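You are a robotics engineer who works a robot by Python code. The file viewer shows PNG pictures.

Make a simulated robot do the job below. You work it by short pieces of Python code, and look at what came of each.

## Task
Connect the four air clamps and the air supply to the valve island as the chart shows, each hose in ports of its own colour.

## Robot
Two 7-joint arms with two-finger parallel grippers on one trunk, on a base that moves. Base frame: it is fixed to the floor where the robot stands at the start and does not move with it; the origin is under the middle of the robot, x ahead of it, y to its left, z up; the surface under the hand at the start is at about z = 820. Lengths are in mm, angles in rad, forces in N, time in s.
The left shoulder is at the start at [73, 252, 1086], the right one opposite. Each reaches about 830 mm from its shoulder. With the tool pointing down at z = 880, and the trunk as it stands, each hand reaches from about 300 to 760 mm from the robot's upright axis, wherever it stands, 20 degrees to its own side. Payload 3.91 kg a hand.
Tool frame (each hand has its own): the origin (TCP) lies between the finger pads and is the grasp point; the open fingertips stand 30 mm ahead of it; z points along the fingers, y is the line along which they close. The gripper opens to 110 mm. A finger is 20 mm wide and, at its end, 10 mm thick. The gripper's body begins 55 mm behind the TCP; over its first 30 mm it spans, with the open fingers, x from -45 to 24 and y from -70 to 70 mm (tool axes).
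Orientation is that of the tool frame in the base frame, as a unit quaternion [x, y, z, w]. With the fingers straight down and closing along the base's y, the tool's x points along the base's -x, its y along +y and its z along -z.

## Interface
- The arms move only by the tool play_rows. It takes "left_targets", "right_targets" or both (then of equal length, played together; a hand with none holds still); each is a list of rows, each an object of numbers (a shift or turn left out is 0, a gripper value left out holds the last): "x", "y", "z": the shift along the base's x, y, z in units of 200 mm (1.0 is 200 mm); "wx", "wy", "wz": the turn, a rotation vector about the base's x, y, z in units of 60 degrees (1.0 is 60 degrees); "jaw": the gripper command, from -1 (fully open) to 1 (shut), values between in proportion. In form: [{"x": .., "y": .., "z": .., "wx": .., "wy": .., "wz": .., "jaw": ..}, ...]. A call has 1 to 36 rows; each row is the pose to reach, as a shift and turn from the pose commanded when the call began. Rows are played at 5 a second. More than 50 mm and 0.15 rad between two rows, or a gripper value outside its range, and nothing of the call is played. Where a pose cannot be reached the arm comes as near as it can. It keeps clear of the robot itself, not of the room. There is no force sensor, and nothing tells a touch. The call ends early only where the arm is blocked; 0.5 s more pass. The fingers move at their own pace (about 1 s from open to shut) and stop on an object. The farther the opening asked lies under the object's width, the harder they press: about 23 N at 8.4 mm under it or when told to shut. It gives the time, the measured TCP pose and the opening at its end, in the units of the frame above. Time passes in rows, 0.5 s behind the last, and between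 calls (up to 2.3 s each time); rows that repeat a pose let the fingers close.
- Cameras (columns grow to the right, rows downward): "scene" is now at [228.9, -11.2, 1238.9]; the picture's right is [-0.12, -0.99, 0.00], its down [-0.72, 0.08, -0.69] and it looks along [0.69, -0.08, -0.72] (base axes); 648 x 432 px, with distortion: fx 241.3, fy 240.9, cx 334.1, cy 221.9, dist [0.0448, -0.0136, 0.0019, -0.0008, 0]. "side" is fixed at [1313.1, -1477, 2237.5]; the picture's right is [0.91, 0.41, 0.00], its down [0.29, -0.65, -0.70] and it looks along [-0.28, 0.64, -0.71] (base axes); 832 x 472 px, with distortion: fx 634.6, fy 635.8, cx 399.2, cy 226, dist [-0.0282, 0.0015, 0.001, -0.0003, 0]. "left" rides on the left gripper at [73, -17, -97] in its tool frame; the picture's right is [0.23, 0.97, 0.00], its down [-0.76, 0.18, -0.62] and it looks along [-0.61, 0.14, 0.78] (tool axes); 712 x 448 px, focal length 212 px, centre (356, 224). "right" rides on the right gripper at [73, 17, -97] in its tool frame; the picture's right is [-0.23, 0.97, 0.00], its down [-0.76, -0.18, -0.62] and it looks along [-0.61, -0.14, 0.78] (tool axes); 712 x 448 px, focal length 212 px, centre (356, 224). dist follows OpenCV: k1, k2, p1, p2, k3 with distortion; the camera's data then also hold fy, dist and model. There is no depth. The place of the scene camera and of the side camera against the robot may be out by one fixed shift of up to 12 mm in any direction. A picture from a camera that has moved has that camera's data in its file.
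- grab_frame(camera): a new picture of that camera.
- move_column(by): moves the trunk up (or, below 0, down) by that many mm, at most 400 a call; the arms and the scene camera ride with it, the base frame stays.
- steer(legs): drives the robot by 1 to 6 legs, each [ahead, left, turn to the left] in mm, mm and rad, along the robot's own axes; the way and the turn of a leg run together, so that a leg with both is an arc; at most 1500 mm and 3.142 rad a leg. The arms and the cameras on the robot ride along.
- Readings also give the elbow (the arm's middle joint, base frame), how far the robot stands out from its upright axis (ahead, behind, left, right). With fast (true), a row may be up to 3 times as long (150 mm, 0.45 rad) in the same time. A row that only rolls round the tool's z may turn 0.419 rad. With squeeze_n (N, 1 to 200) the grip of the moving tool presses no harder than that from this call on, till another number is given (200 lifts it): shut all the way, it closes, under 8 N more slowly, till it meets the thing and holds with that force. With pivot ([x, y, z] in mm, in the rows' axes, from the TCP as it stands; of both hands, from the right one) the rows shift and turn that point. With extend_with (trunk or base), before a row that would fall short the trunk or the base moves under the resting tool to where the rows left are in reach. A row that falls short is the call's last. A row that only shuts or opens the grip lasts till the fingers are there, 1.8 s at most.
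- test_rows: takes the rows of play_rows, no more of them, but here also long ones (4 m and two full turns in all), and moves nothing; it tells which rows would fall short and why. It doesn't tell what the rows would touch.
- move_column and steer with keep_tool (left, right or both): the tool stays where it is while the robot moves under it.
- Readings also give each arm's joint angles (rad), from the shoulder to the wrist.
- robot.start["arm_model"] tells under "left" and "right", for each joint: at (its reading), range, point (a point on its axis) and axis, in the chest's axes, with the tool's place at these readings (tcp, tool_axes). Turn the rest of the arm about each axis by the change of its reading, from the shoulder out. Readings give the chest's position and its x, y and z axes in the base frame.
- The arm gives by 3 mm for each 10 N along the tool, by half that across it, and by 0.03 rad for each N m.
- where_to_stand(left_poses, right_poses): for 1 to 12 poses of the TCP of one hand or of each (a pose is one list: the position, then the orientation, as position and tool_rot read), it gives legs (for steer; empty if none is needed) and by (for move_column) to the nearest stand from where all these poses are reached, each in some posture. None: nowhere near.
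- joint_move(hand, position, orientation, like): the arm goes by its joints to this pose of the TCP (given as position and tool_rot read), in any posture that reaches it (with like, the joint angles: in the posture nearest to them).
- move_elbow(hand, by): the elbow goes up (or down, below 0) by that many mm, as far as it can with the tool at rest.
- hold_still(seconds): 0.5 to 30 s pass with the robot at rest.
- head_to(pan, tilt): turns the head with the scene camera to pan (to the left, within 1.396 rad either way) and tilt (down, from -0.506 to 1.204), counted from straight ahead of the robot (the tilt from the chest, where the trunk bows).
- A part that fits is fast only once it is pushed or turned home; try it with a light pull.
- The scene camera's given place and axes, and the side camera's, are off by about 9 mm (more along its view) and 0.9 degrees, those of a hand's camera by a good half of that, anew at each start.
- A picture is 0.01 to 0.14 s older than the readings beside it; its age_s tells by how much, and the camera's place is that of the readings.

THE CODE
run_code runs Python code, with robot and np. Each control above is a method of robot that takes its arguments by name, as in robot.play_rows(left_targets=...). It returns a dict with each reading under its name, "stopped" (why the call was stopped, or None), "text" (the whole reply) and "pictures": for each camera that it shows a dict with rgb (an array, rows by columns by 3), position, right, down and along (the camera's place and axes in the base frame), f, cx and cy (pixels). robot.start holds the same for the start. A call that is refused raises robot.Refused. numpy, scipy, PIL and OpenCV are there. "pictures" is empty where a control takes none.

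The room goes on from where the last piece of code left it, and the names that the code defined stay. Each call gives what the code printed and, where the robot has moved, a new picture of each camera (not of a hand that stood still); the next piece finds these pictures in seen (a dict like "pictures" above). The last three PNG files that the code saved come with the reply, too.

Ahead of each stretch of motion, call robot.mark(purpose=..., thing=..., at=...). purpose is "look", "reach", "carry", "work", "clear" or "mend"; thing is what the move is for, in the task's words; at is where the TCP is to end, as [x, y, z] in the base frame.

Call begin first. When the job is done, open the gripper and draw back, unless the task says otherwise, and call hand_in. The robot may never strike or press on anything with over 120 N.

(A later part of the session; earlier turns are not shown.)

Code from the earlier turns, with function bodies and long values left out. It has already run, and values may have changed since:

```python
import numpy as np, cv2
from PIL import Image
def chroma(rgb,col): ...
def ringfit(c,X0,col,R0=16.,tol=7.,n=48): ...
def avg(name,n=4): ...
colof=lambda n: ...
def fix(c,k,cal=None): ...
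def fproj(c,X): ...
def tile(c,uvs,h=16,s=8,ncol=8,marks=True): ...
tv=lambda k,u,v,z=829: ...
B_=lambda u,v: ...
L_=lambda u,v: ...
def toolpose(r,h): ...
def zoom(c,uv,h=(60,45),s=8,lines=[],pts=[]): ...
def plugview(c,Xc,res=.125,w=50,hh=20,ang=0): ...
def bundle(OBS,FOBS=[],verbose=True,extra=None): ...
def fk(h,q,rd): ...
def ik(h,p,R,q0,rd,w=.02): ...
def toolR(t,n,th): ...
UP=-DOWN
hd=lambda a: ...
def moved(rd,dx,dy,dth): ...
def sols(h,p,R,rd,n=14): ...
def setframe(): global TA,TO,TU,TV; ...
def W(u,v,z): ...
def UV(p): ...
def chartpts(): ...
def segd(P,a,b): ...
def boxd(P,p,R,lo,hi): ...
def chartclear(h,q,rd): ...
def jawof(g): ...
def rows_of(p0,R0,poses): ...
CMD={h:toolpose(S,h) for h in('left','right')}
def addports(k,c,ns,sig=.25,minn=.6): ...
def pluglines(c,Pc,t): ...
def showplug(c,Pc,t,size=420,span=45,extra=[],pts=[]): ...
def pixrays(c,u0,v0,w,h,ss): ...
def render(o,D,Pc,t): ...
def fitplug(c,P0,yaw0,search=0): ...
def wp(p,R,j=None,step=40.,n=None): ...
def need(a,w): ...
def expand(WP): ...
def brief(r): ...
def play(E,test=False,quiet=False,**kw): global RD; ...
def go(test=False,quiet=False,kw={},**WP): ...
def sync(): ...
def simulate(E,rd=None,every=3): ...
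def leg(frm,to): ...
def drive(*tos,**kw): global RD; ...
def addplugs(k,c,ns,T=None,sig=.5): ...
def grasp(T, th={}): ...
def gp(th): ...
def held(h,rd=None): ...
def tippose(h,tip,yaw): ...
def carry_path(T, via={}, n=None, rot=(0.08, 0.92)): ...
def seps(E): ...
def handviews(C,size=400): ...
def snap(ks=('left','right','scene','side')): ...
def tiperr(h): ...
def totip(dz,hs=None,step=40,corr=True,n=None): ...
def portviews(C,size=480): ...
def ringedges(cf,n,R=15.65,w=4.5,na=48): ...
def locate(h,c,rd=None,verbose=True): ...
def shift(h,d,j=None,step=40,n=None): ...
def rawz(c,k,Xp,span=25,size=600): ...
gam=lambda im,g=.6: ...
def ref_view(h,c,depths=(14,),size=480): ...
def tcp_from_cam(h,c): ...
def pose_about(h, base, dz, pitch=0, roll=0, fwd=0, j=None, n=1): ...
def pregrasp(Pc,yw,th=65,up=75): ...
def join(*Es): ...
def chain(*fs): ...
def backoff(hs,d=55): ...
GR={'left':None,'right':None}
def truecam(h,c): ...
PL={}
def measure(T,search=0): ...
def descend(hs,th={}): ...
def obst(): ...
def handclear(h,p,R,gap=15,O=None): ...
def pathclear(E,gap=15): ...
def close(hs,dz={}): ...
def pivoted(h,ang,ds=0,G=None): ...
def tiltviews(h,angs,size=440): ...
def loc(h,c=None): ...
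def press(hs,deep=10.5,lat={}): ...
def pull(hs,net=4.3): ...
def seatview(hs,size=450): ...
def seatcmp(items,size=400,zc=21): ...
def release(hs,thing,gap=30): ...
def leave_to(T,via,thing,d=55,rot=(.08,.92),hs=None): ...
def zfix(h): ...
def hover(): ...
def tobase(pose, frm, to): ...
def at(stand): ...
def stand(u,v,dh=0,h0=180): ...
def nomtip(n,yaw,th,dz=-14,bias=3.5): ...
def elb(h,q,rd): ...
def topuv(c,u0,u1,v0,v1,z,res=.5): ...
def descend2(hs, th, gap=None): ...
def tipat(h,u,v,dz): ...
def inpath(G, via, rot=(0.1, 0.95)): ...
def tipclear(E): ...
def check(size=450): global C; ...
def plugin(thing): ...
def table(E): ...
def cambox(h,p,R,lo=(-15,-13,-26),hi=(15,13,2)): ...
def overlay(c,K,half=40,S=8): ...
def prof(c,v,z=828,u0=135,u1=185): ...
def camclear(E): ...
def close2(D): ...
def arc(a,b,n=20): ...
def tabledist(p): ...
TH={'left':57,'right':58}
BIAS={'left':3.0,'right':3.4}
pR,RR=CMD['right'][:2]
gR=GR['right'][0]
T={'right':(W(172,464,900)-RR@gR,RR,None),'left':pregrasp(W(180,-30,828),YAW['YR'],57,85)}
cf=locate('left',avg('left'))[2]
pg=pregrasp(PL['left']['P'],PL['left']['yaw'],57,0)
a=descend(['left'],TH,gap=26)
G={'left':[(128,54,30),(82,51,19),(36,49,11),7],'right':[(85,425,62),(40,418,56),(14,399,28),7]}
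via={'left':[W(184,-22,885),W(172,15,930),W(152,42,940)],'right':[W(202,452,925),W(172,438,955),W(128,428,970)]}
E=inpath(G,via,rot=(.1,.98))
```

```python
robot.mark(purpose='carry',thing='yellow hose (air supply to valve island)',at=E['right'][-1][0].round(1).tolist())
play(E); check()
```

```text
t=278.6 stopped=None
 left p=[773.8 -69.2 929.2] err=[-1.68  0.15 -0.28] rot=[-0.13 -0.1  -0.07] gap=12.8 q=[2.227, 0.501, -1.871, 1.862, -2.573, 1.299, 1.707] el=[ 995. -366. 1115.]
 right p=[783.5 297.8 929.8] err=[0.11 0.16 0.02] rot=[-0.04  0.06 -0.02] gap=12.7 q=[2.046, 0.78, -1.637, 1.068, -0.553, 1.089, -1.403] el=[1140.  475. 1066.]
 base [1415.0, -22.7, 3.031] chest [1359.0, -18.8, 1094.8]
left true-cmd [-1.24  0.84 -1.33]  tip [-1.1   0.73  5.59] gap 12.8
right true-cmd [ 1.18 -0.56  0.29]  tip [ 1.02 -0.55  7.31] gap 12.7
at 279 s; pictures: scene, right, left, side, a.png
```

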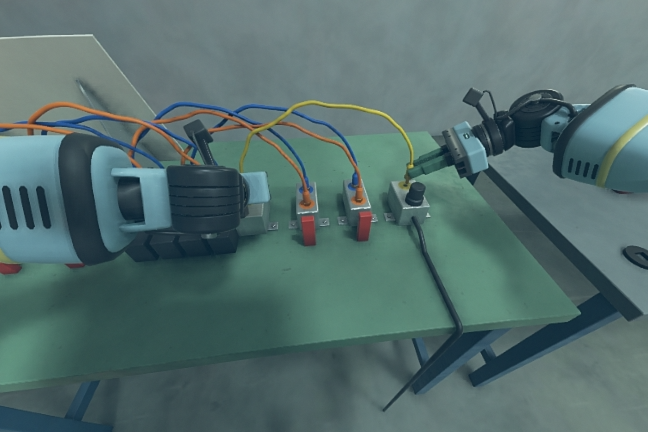

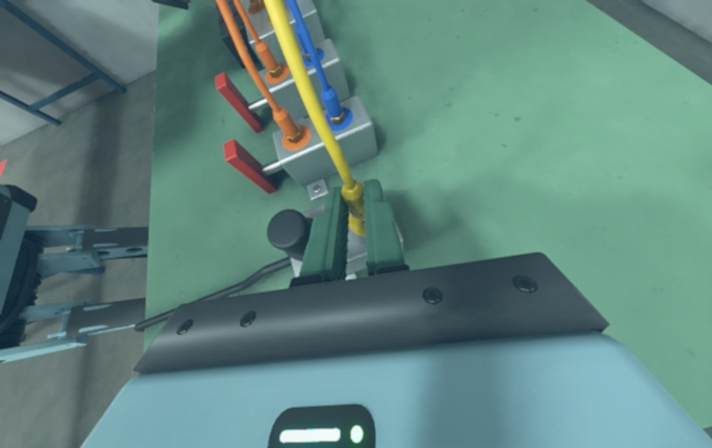

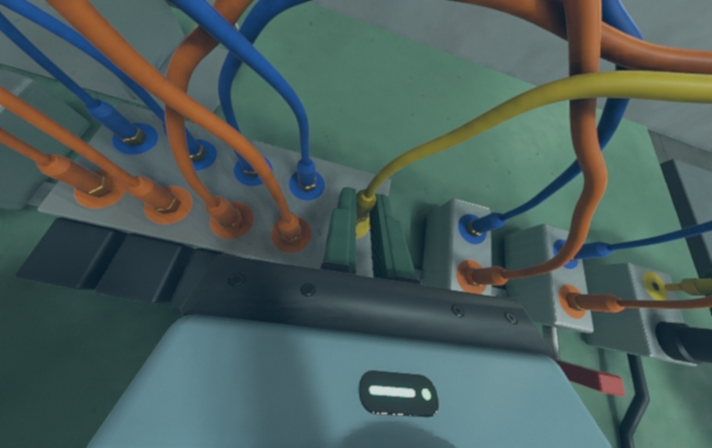

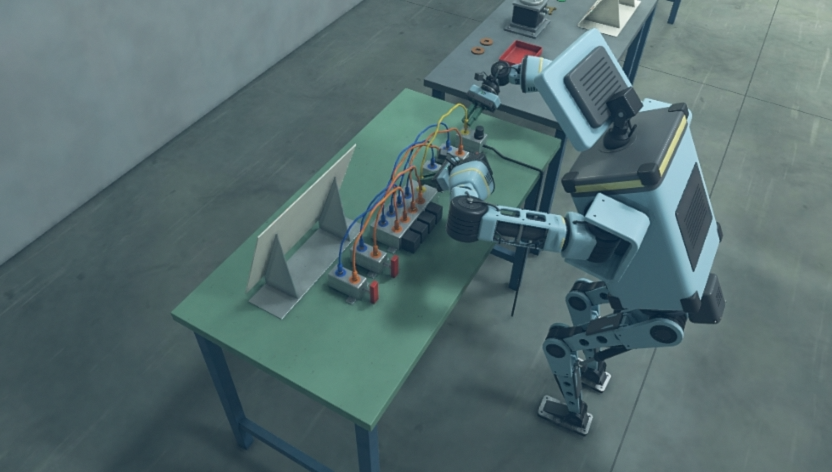

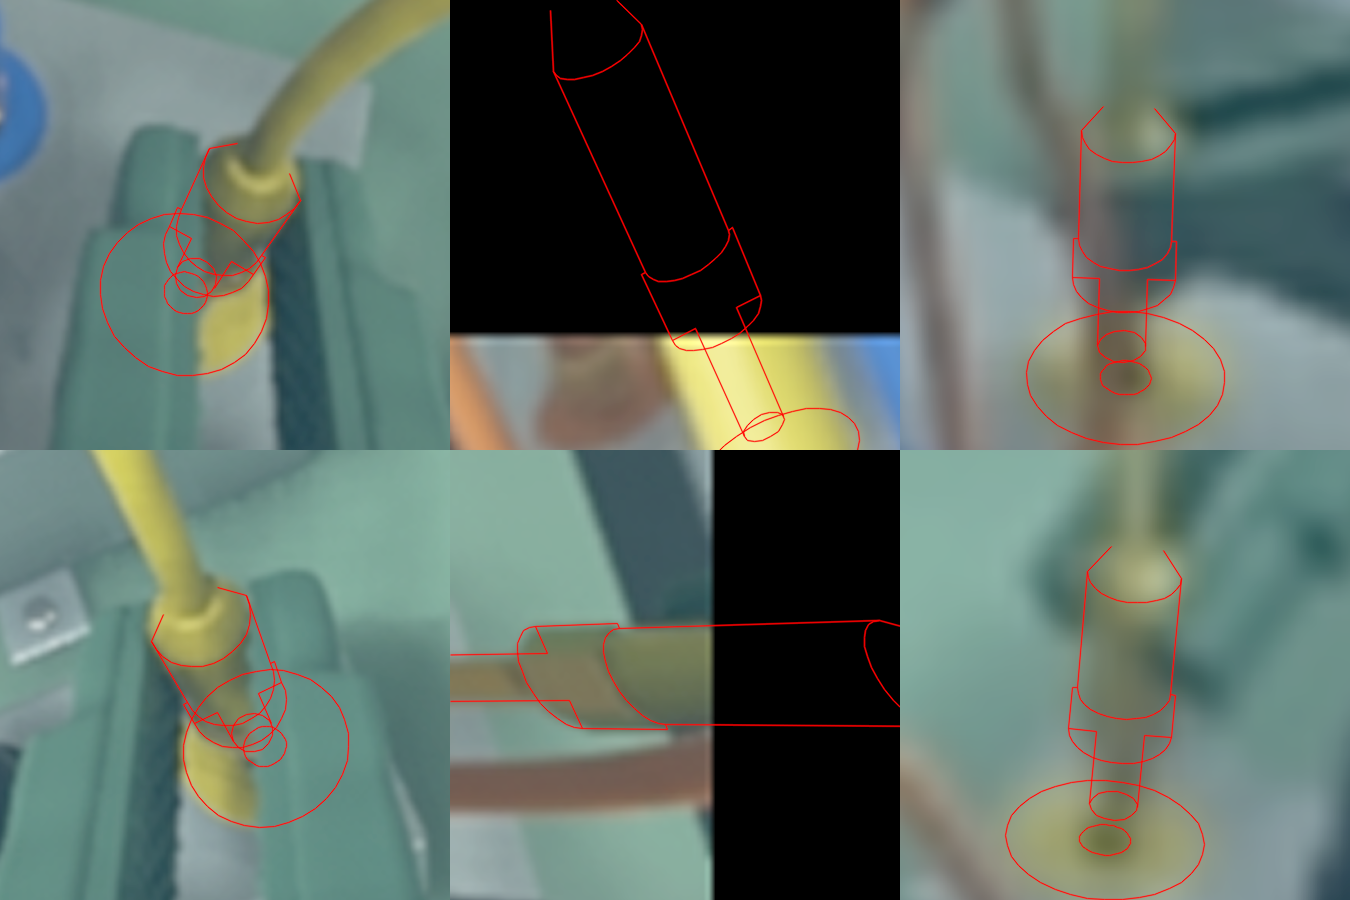

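```python
plugin('yellow hose (air supply to valve island)')
C={k:avg(k,6) for k in ('left','right','side','scene')}
Image.fromarray(seatcmp([('left',C['left'],'air'),('side',C['side'],'air'),('side',C['side'],'Vair')],420,20)).save('b.png')
```

```text
left pressed: tip [ -0.17   0.5  -13.27] lag 8.7 gap 12.8 q5 -2.621
right pressed: tip [  0.    -1.31 -13.49] lag 8.5 gap 12.7 q5 -0.55
left pulled: tip [  0.07   0.41 -13.25] rise 0.02 lag -4.1 gap 12.8
right pulled: tip [  0.15  -1.4  -13.72] rise -0.23 lag -4.4 gap 12.7
True
at 282 s; pictures: scene, right, left, side, a.png, b.png
```

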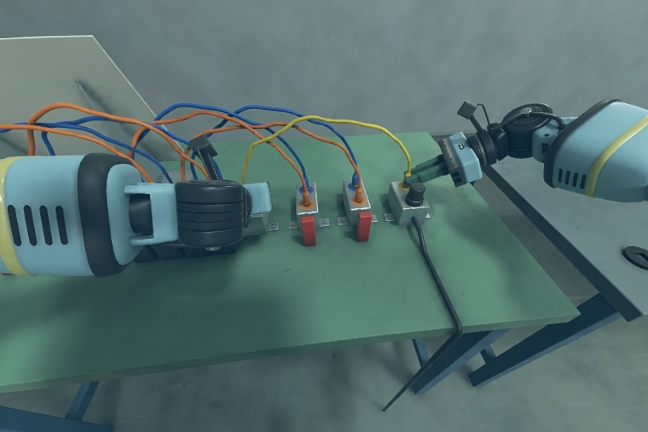

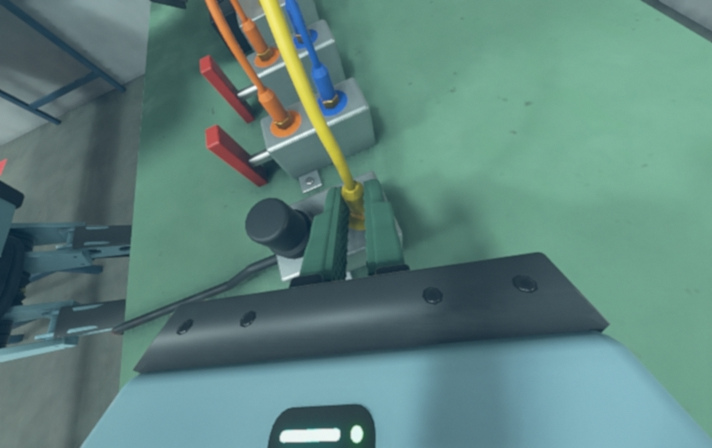

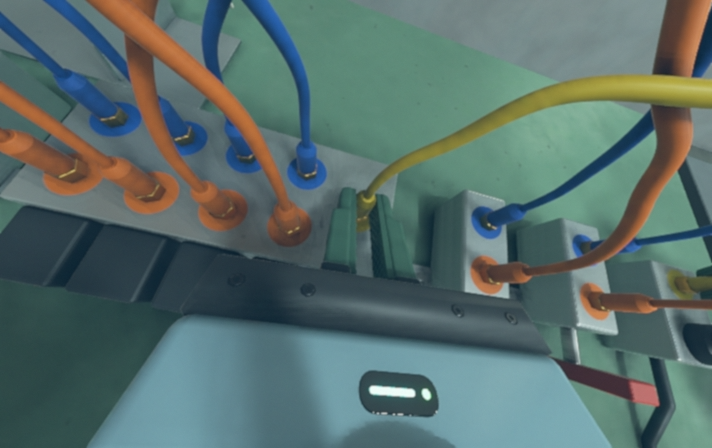

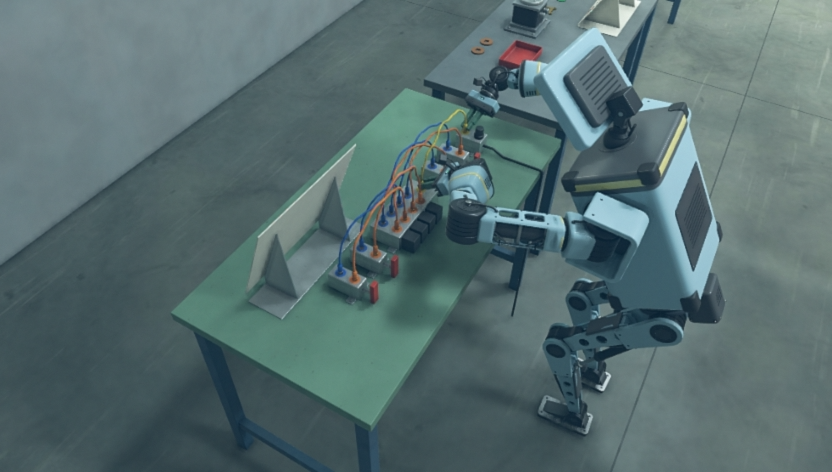

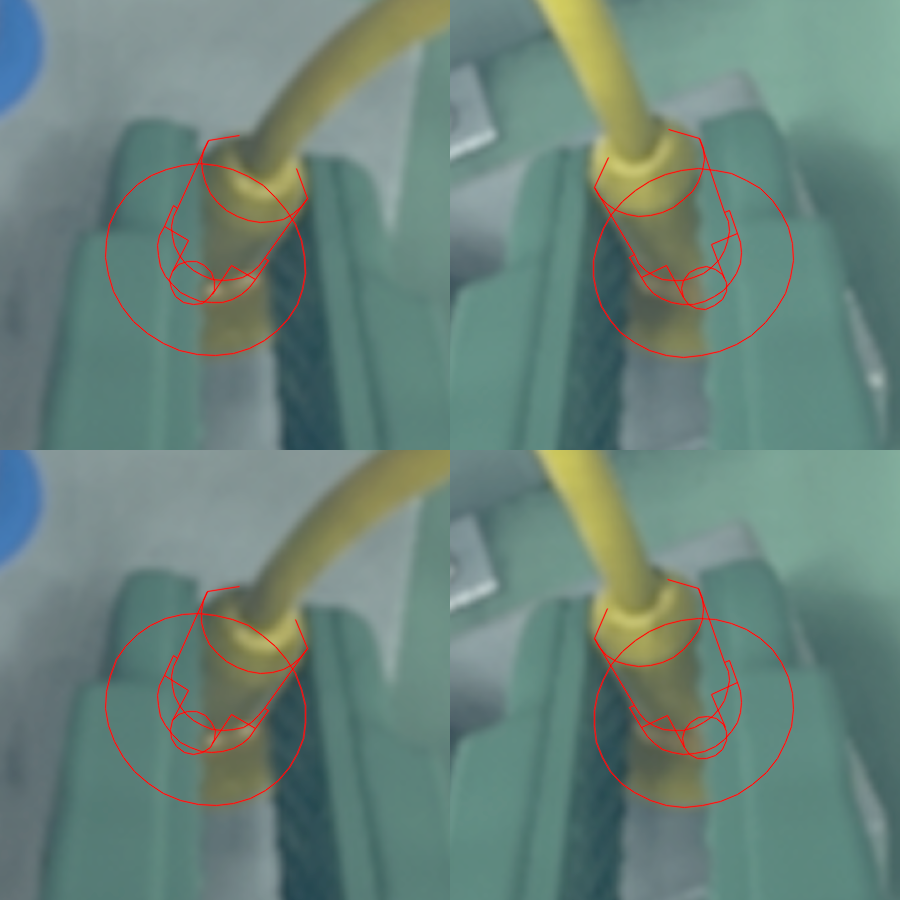

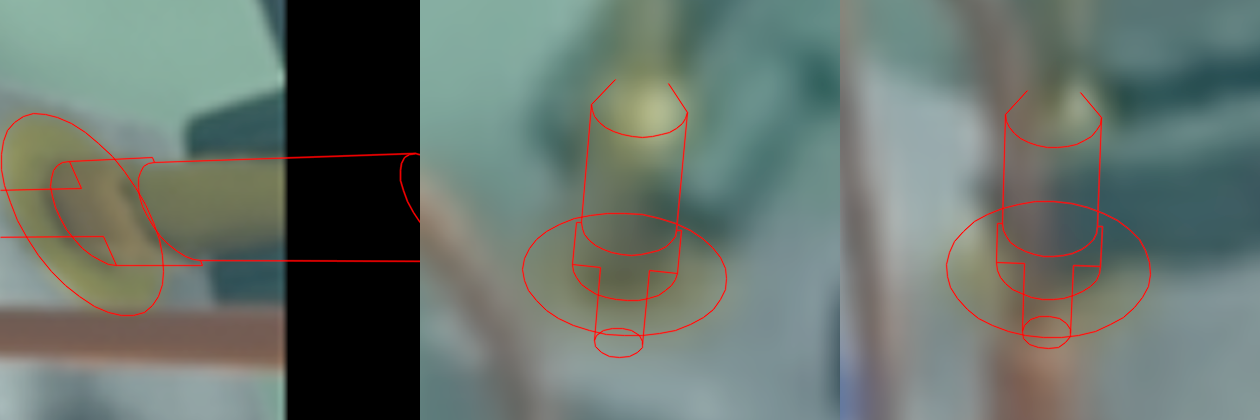

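```python
release(['left','right'],'yellow hose (air supply to valve island)',gap=24)
WP={h:[shift(h,-CMD[h][1][:,2]*20,None,n=1),shift(h,-CMD[h][1][:,2]*70,None,n=2),shift(h,-CMD[h][1][:,2]*150+UP*10+(TU*35 if h=='right' else 0),-1.,n=4)] for h in('left','right')}
E=expand(WP); simulate(E); pathclear({h:E[h][:3] for h in E},24); pathclear({h:E[h][3:] for h in E},110); play(E,test=True)
robot.mark(purpose='clear',thing='yellow hose (air supply to valve island)',at=E['right'][-1][0].round(1).tolist())
play(E)
C={k:avg(k,6) for k in ('left','right','side','scene')}
L=lambda ns:seatcmp([('left',C['left'],n) for n in ns],230,20)
Image.fromarray(np.vstack([L(['Db','Cb','4b','3b','2b','1b']),L(['Do','Co','4o','3o','2o','1o']),L(['Vair','Bb','Bo','Ab','Ao','air']),seatcmp([('right',C['right'],n) for n in['Vair','Bb','Bo','Ab','Ao','air']],230,20)])).save('a.png')
Image.fromarray(gam(C['side']['rgb'])[70:330,240:600]).resize((1440,1040),Image.BICUBIC).save('b.png')
```

```text
left ik err 0.0 end q [ 2.36  0.55 -1.76  2.31 -2.4   1.66  1.85] elbow [1008. -381. 1159.] chart {'up': 325, 'fore': 281, 'wrist': 294, 'body': 265, 'cam': 255}
right ik err 0.0 end q [ 2.15  1.06 -1.6   1.14 -0.57  1.33 -1.4 ] elbow [1214.  529. 1094.] chart {'up': 812, 'fore': 697, 'wrist': 635, 'body': 627, 'cam': 607}
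left {'blocks': [49, 75, 22, 36], 'lever': [38, 61, 89, 81], 'knob': [255, 265, 302, 294], 'plugs': [67, 97, 4, 17]}
right {'blocks': [76, 106, 20, 35], 'lever': [180, 209, 132, 146], 'knob': [69, 99, 16, 18], 'plugs': [84, 114, 5, 27]}
left {'blocks': [117, 146, 68, 83], 'lever': [96, 126, 57, 62], 'knob': [273, 289, 260, 255], 'plugs': [137, 167, 53, 80]}
right {'blocks': [149, 179, 71, 96], 'lever': [249, 279, 169, 193], 'knob': [142, 172, 57, 84], 'plugs': [157, 187, 72, 99]}
7 rows: every row is in reach
t=284.7 stopped=None
 left p=[ 901.6  -75.  1002. ] err=[-0.43  0.19 -0.73] rot=[-0.23 -0.1  -0.02] gap=109.5 q=[2.363, 0.55, -1.758, 2.306, -2.396, 1.656, 1.845] el=[1009. -383. 1159.]
 right p=[858.9 413.7 997.1] err=[ 1.6  -1.82 -1.28] rot=[-0.06  0.16 -0.18] gap=109.8 q=[2.133, 1.065, -1.583, 1.154, -0.572, 1.325, -1.398] el=[1216.  529. 1096.]
 base [1415.0, -22.7, 3.031] chest [1361.2, -19.3, 1097.5]
at 285 s; pictures: scene, right, left, side, a.png, b.png
```

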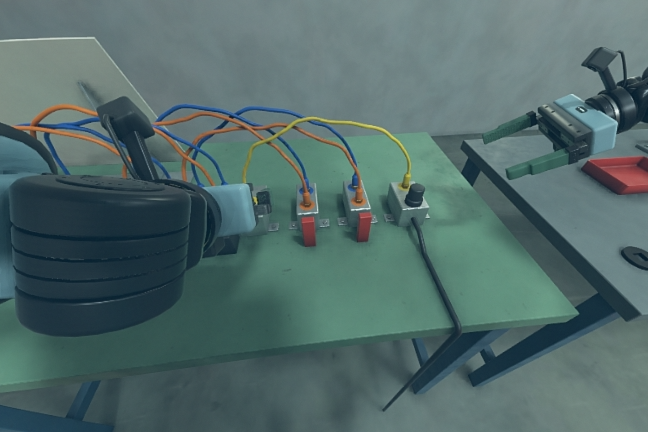

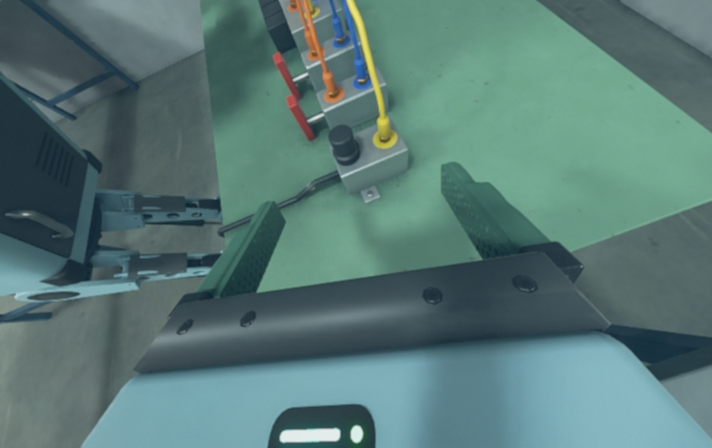

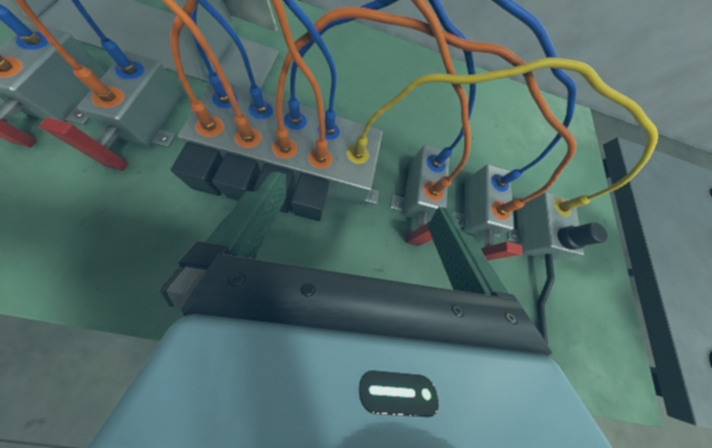

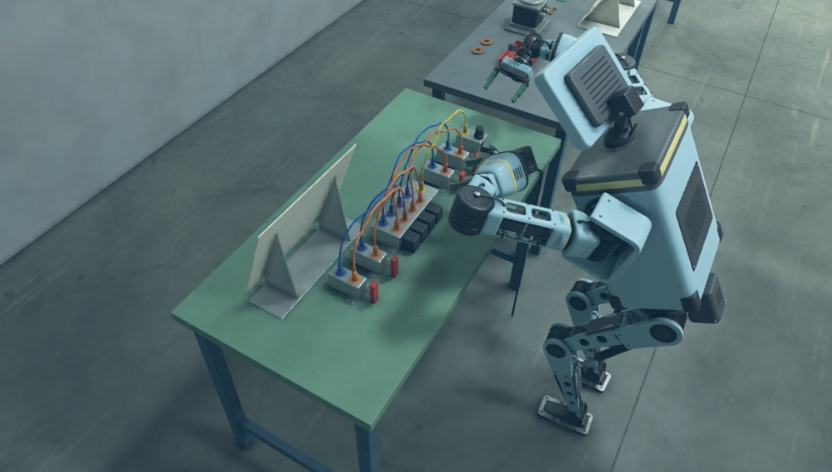

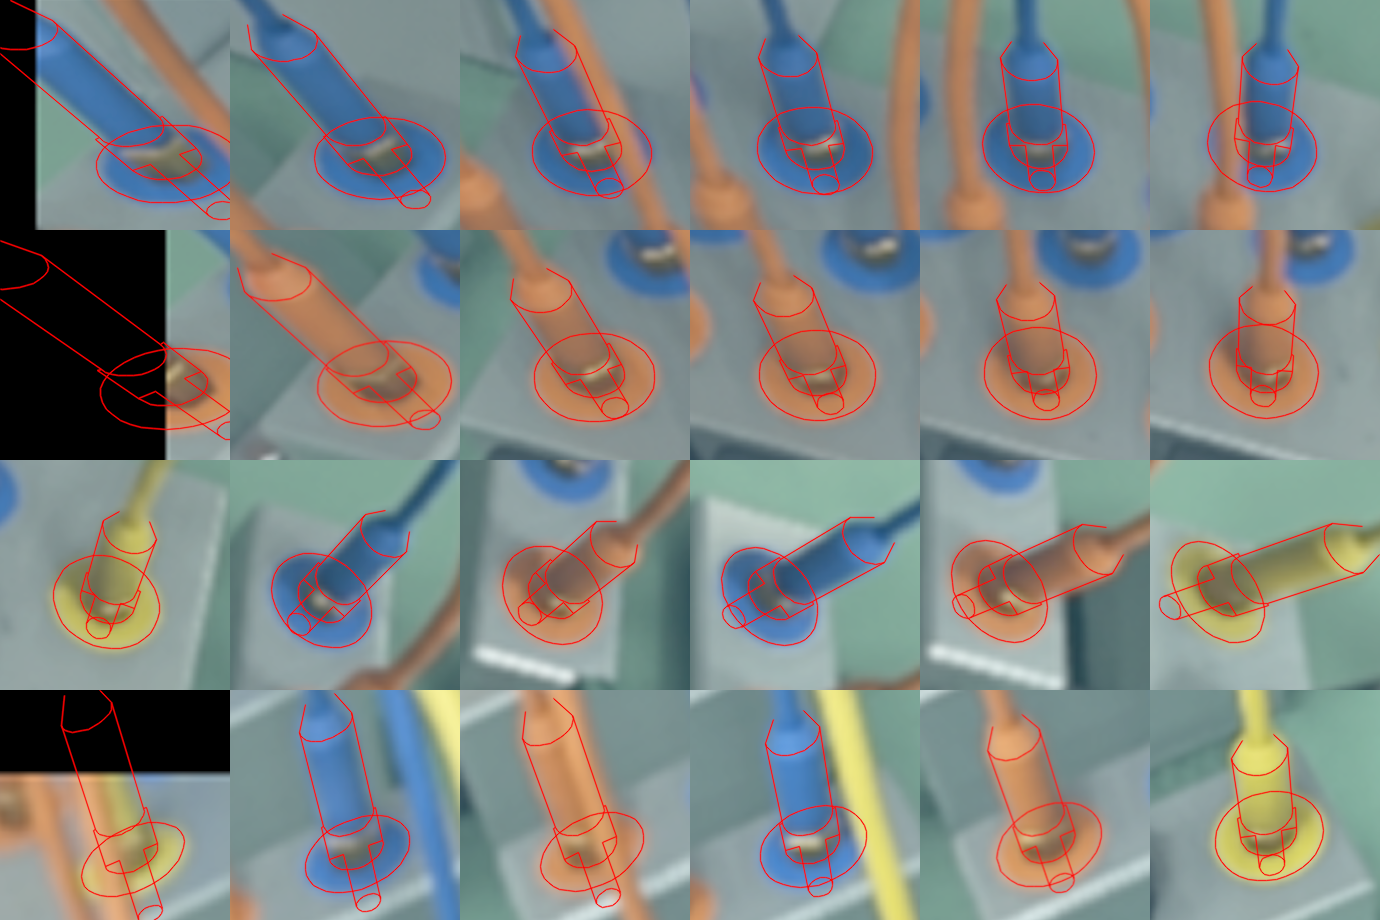

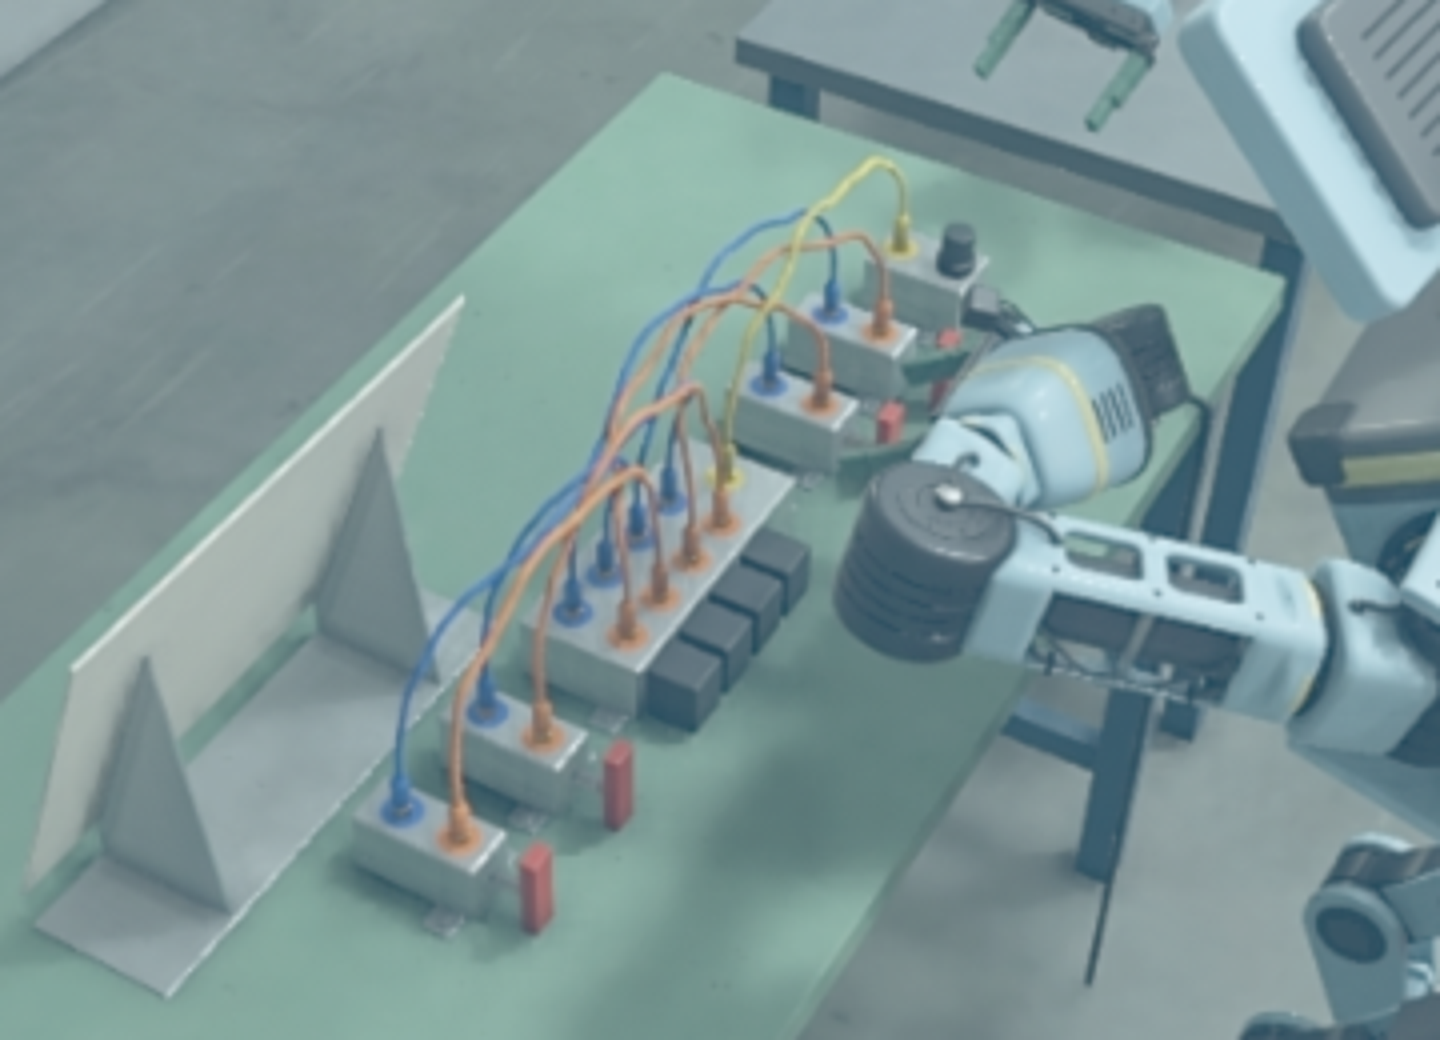

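Request:
hand_in()

```text
Handed in.
```

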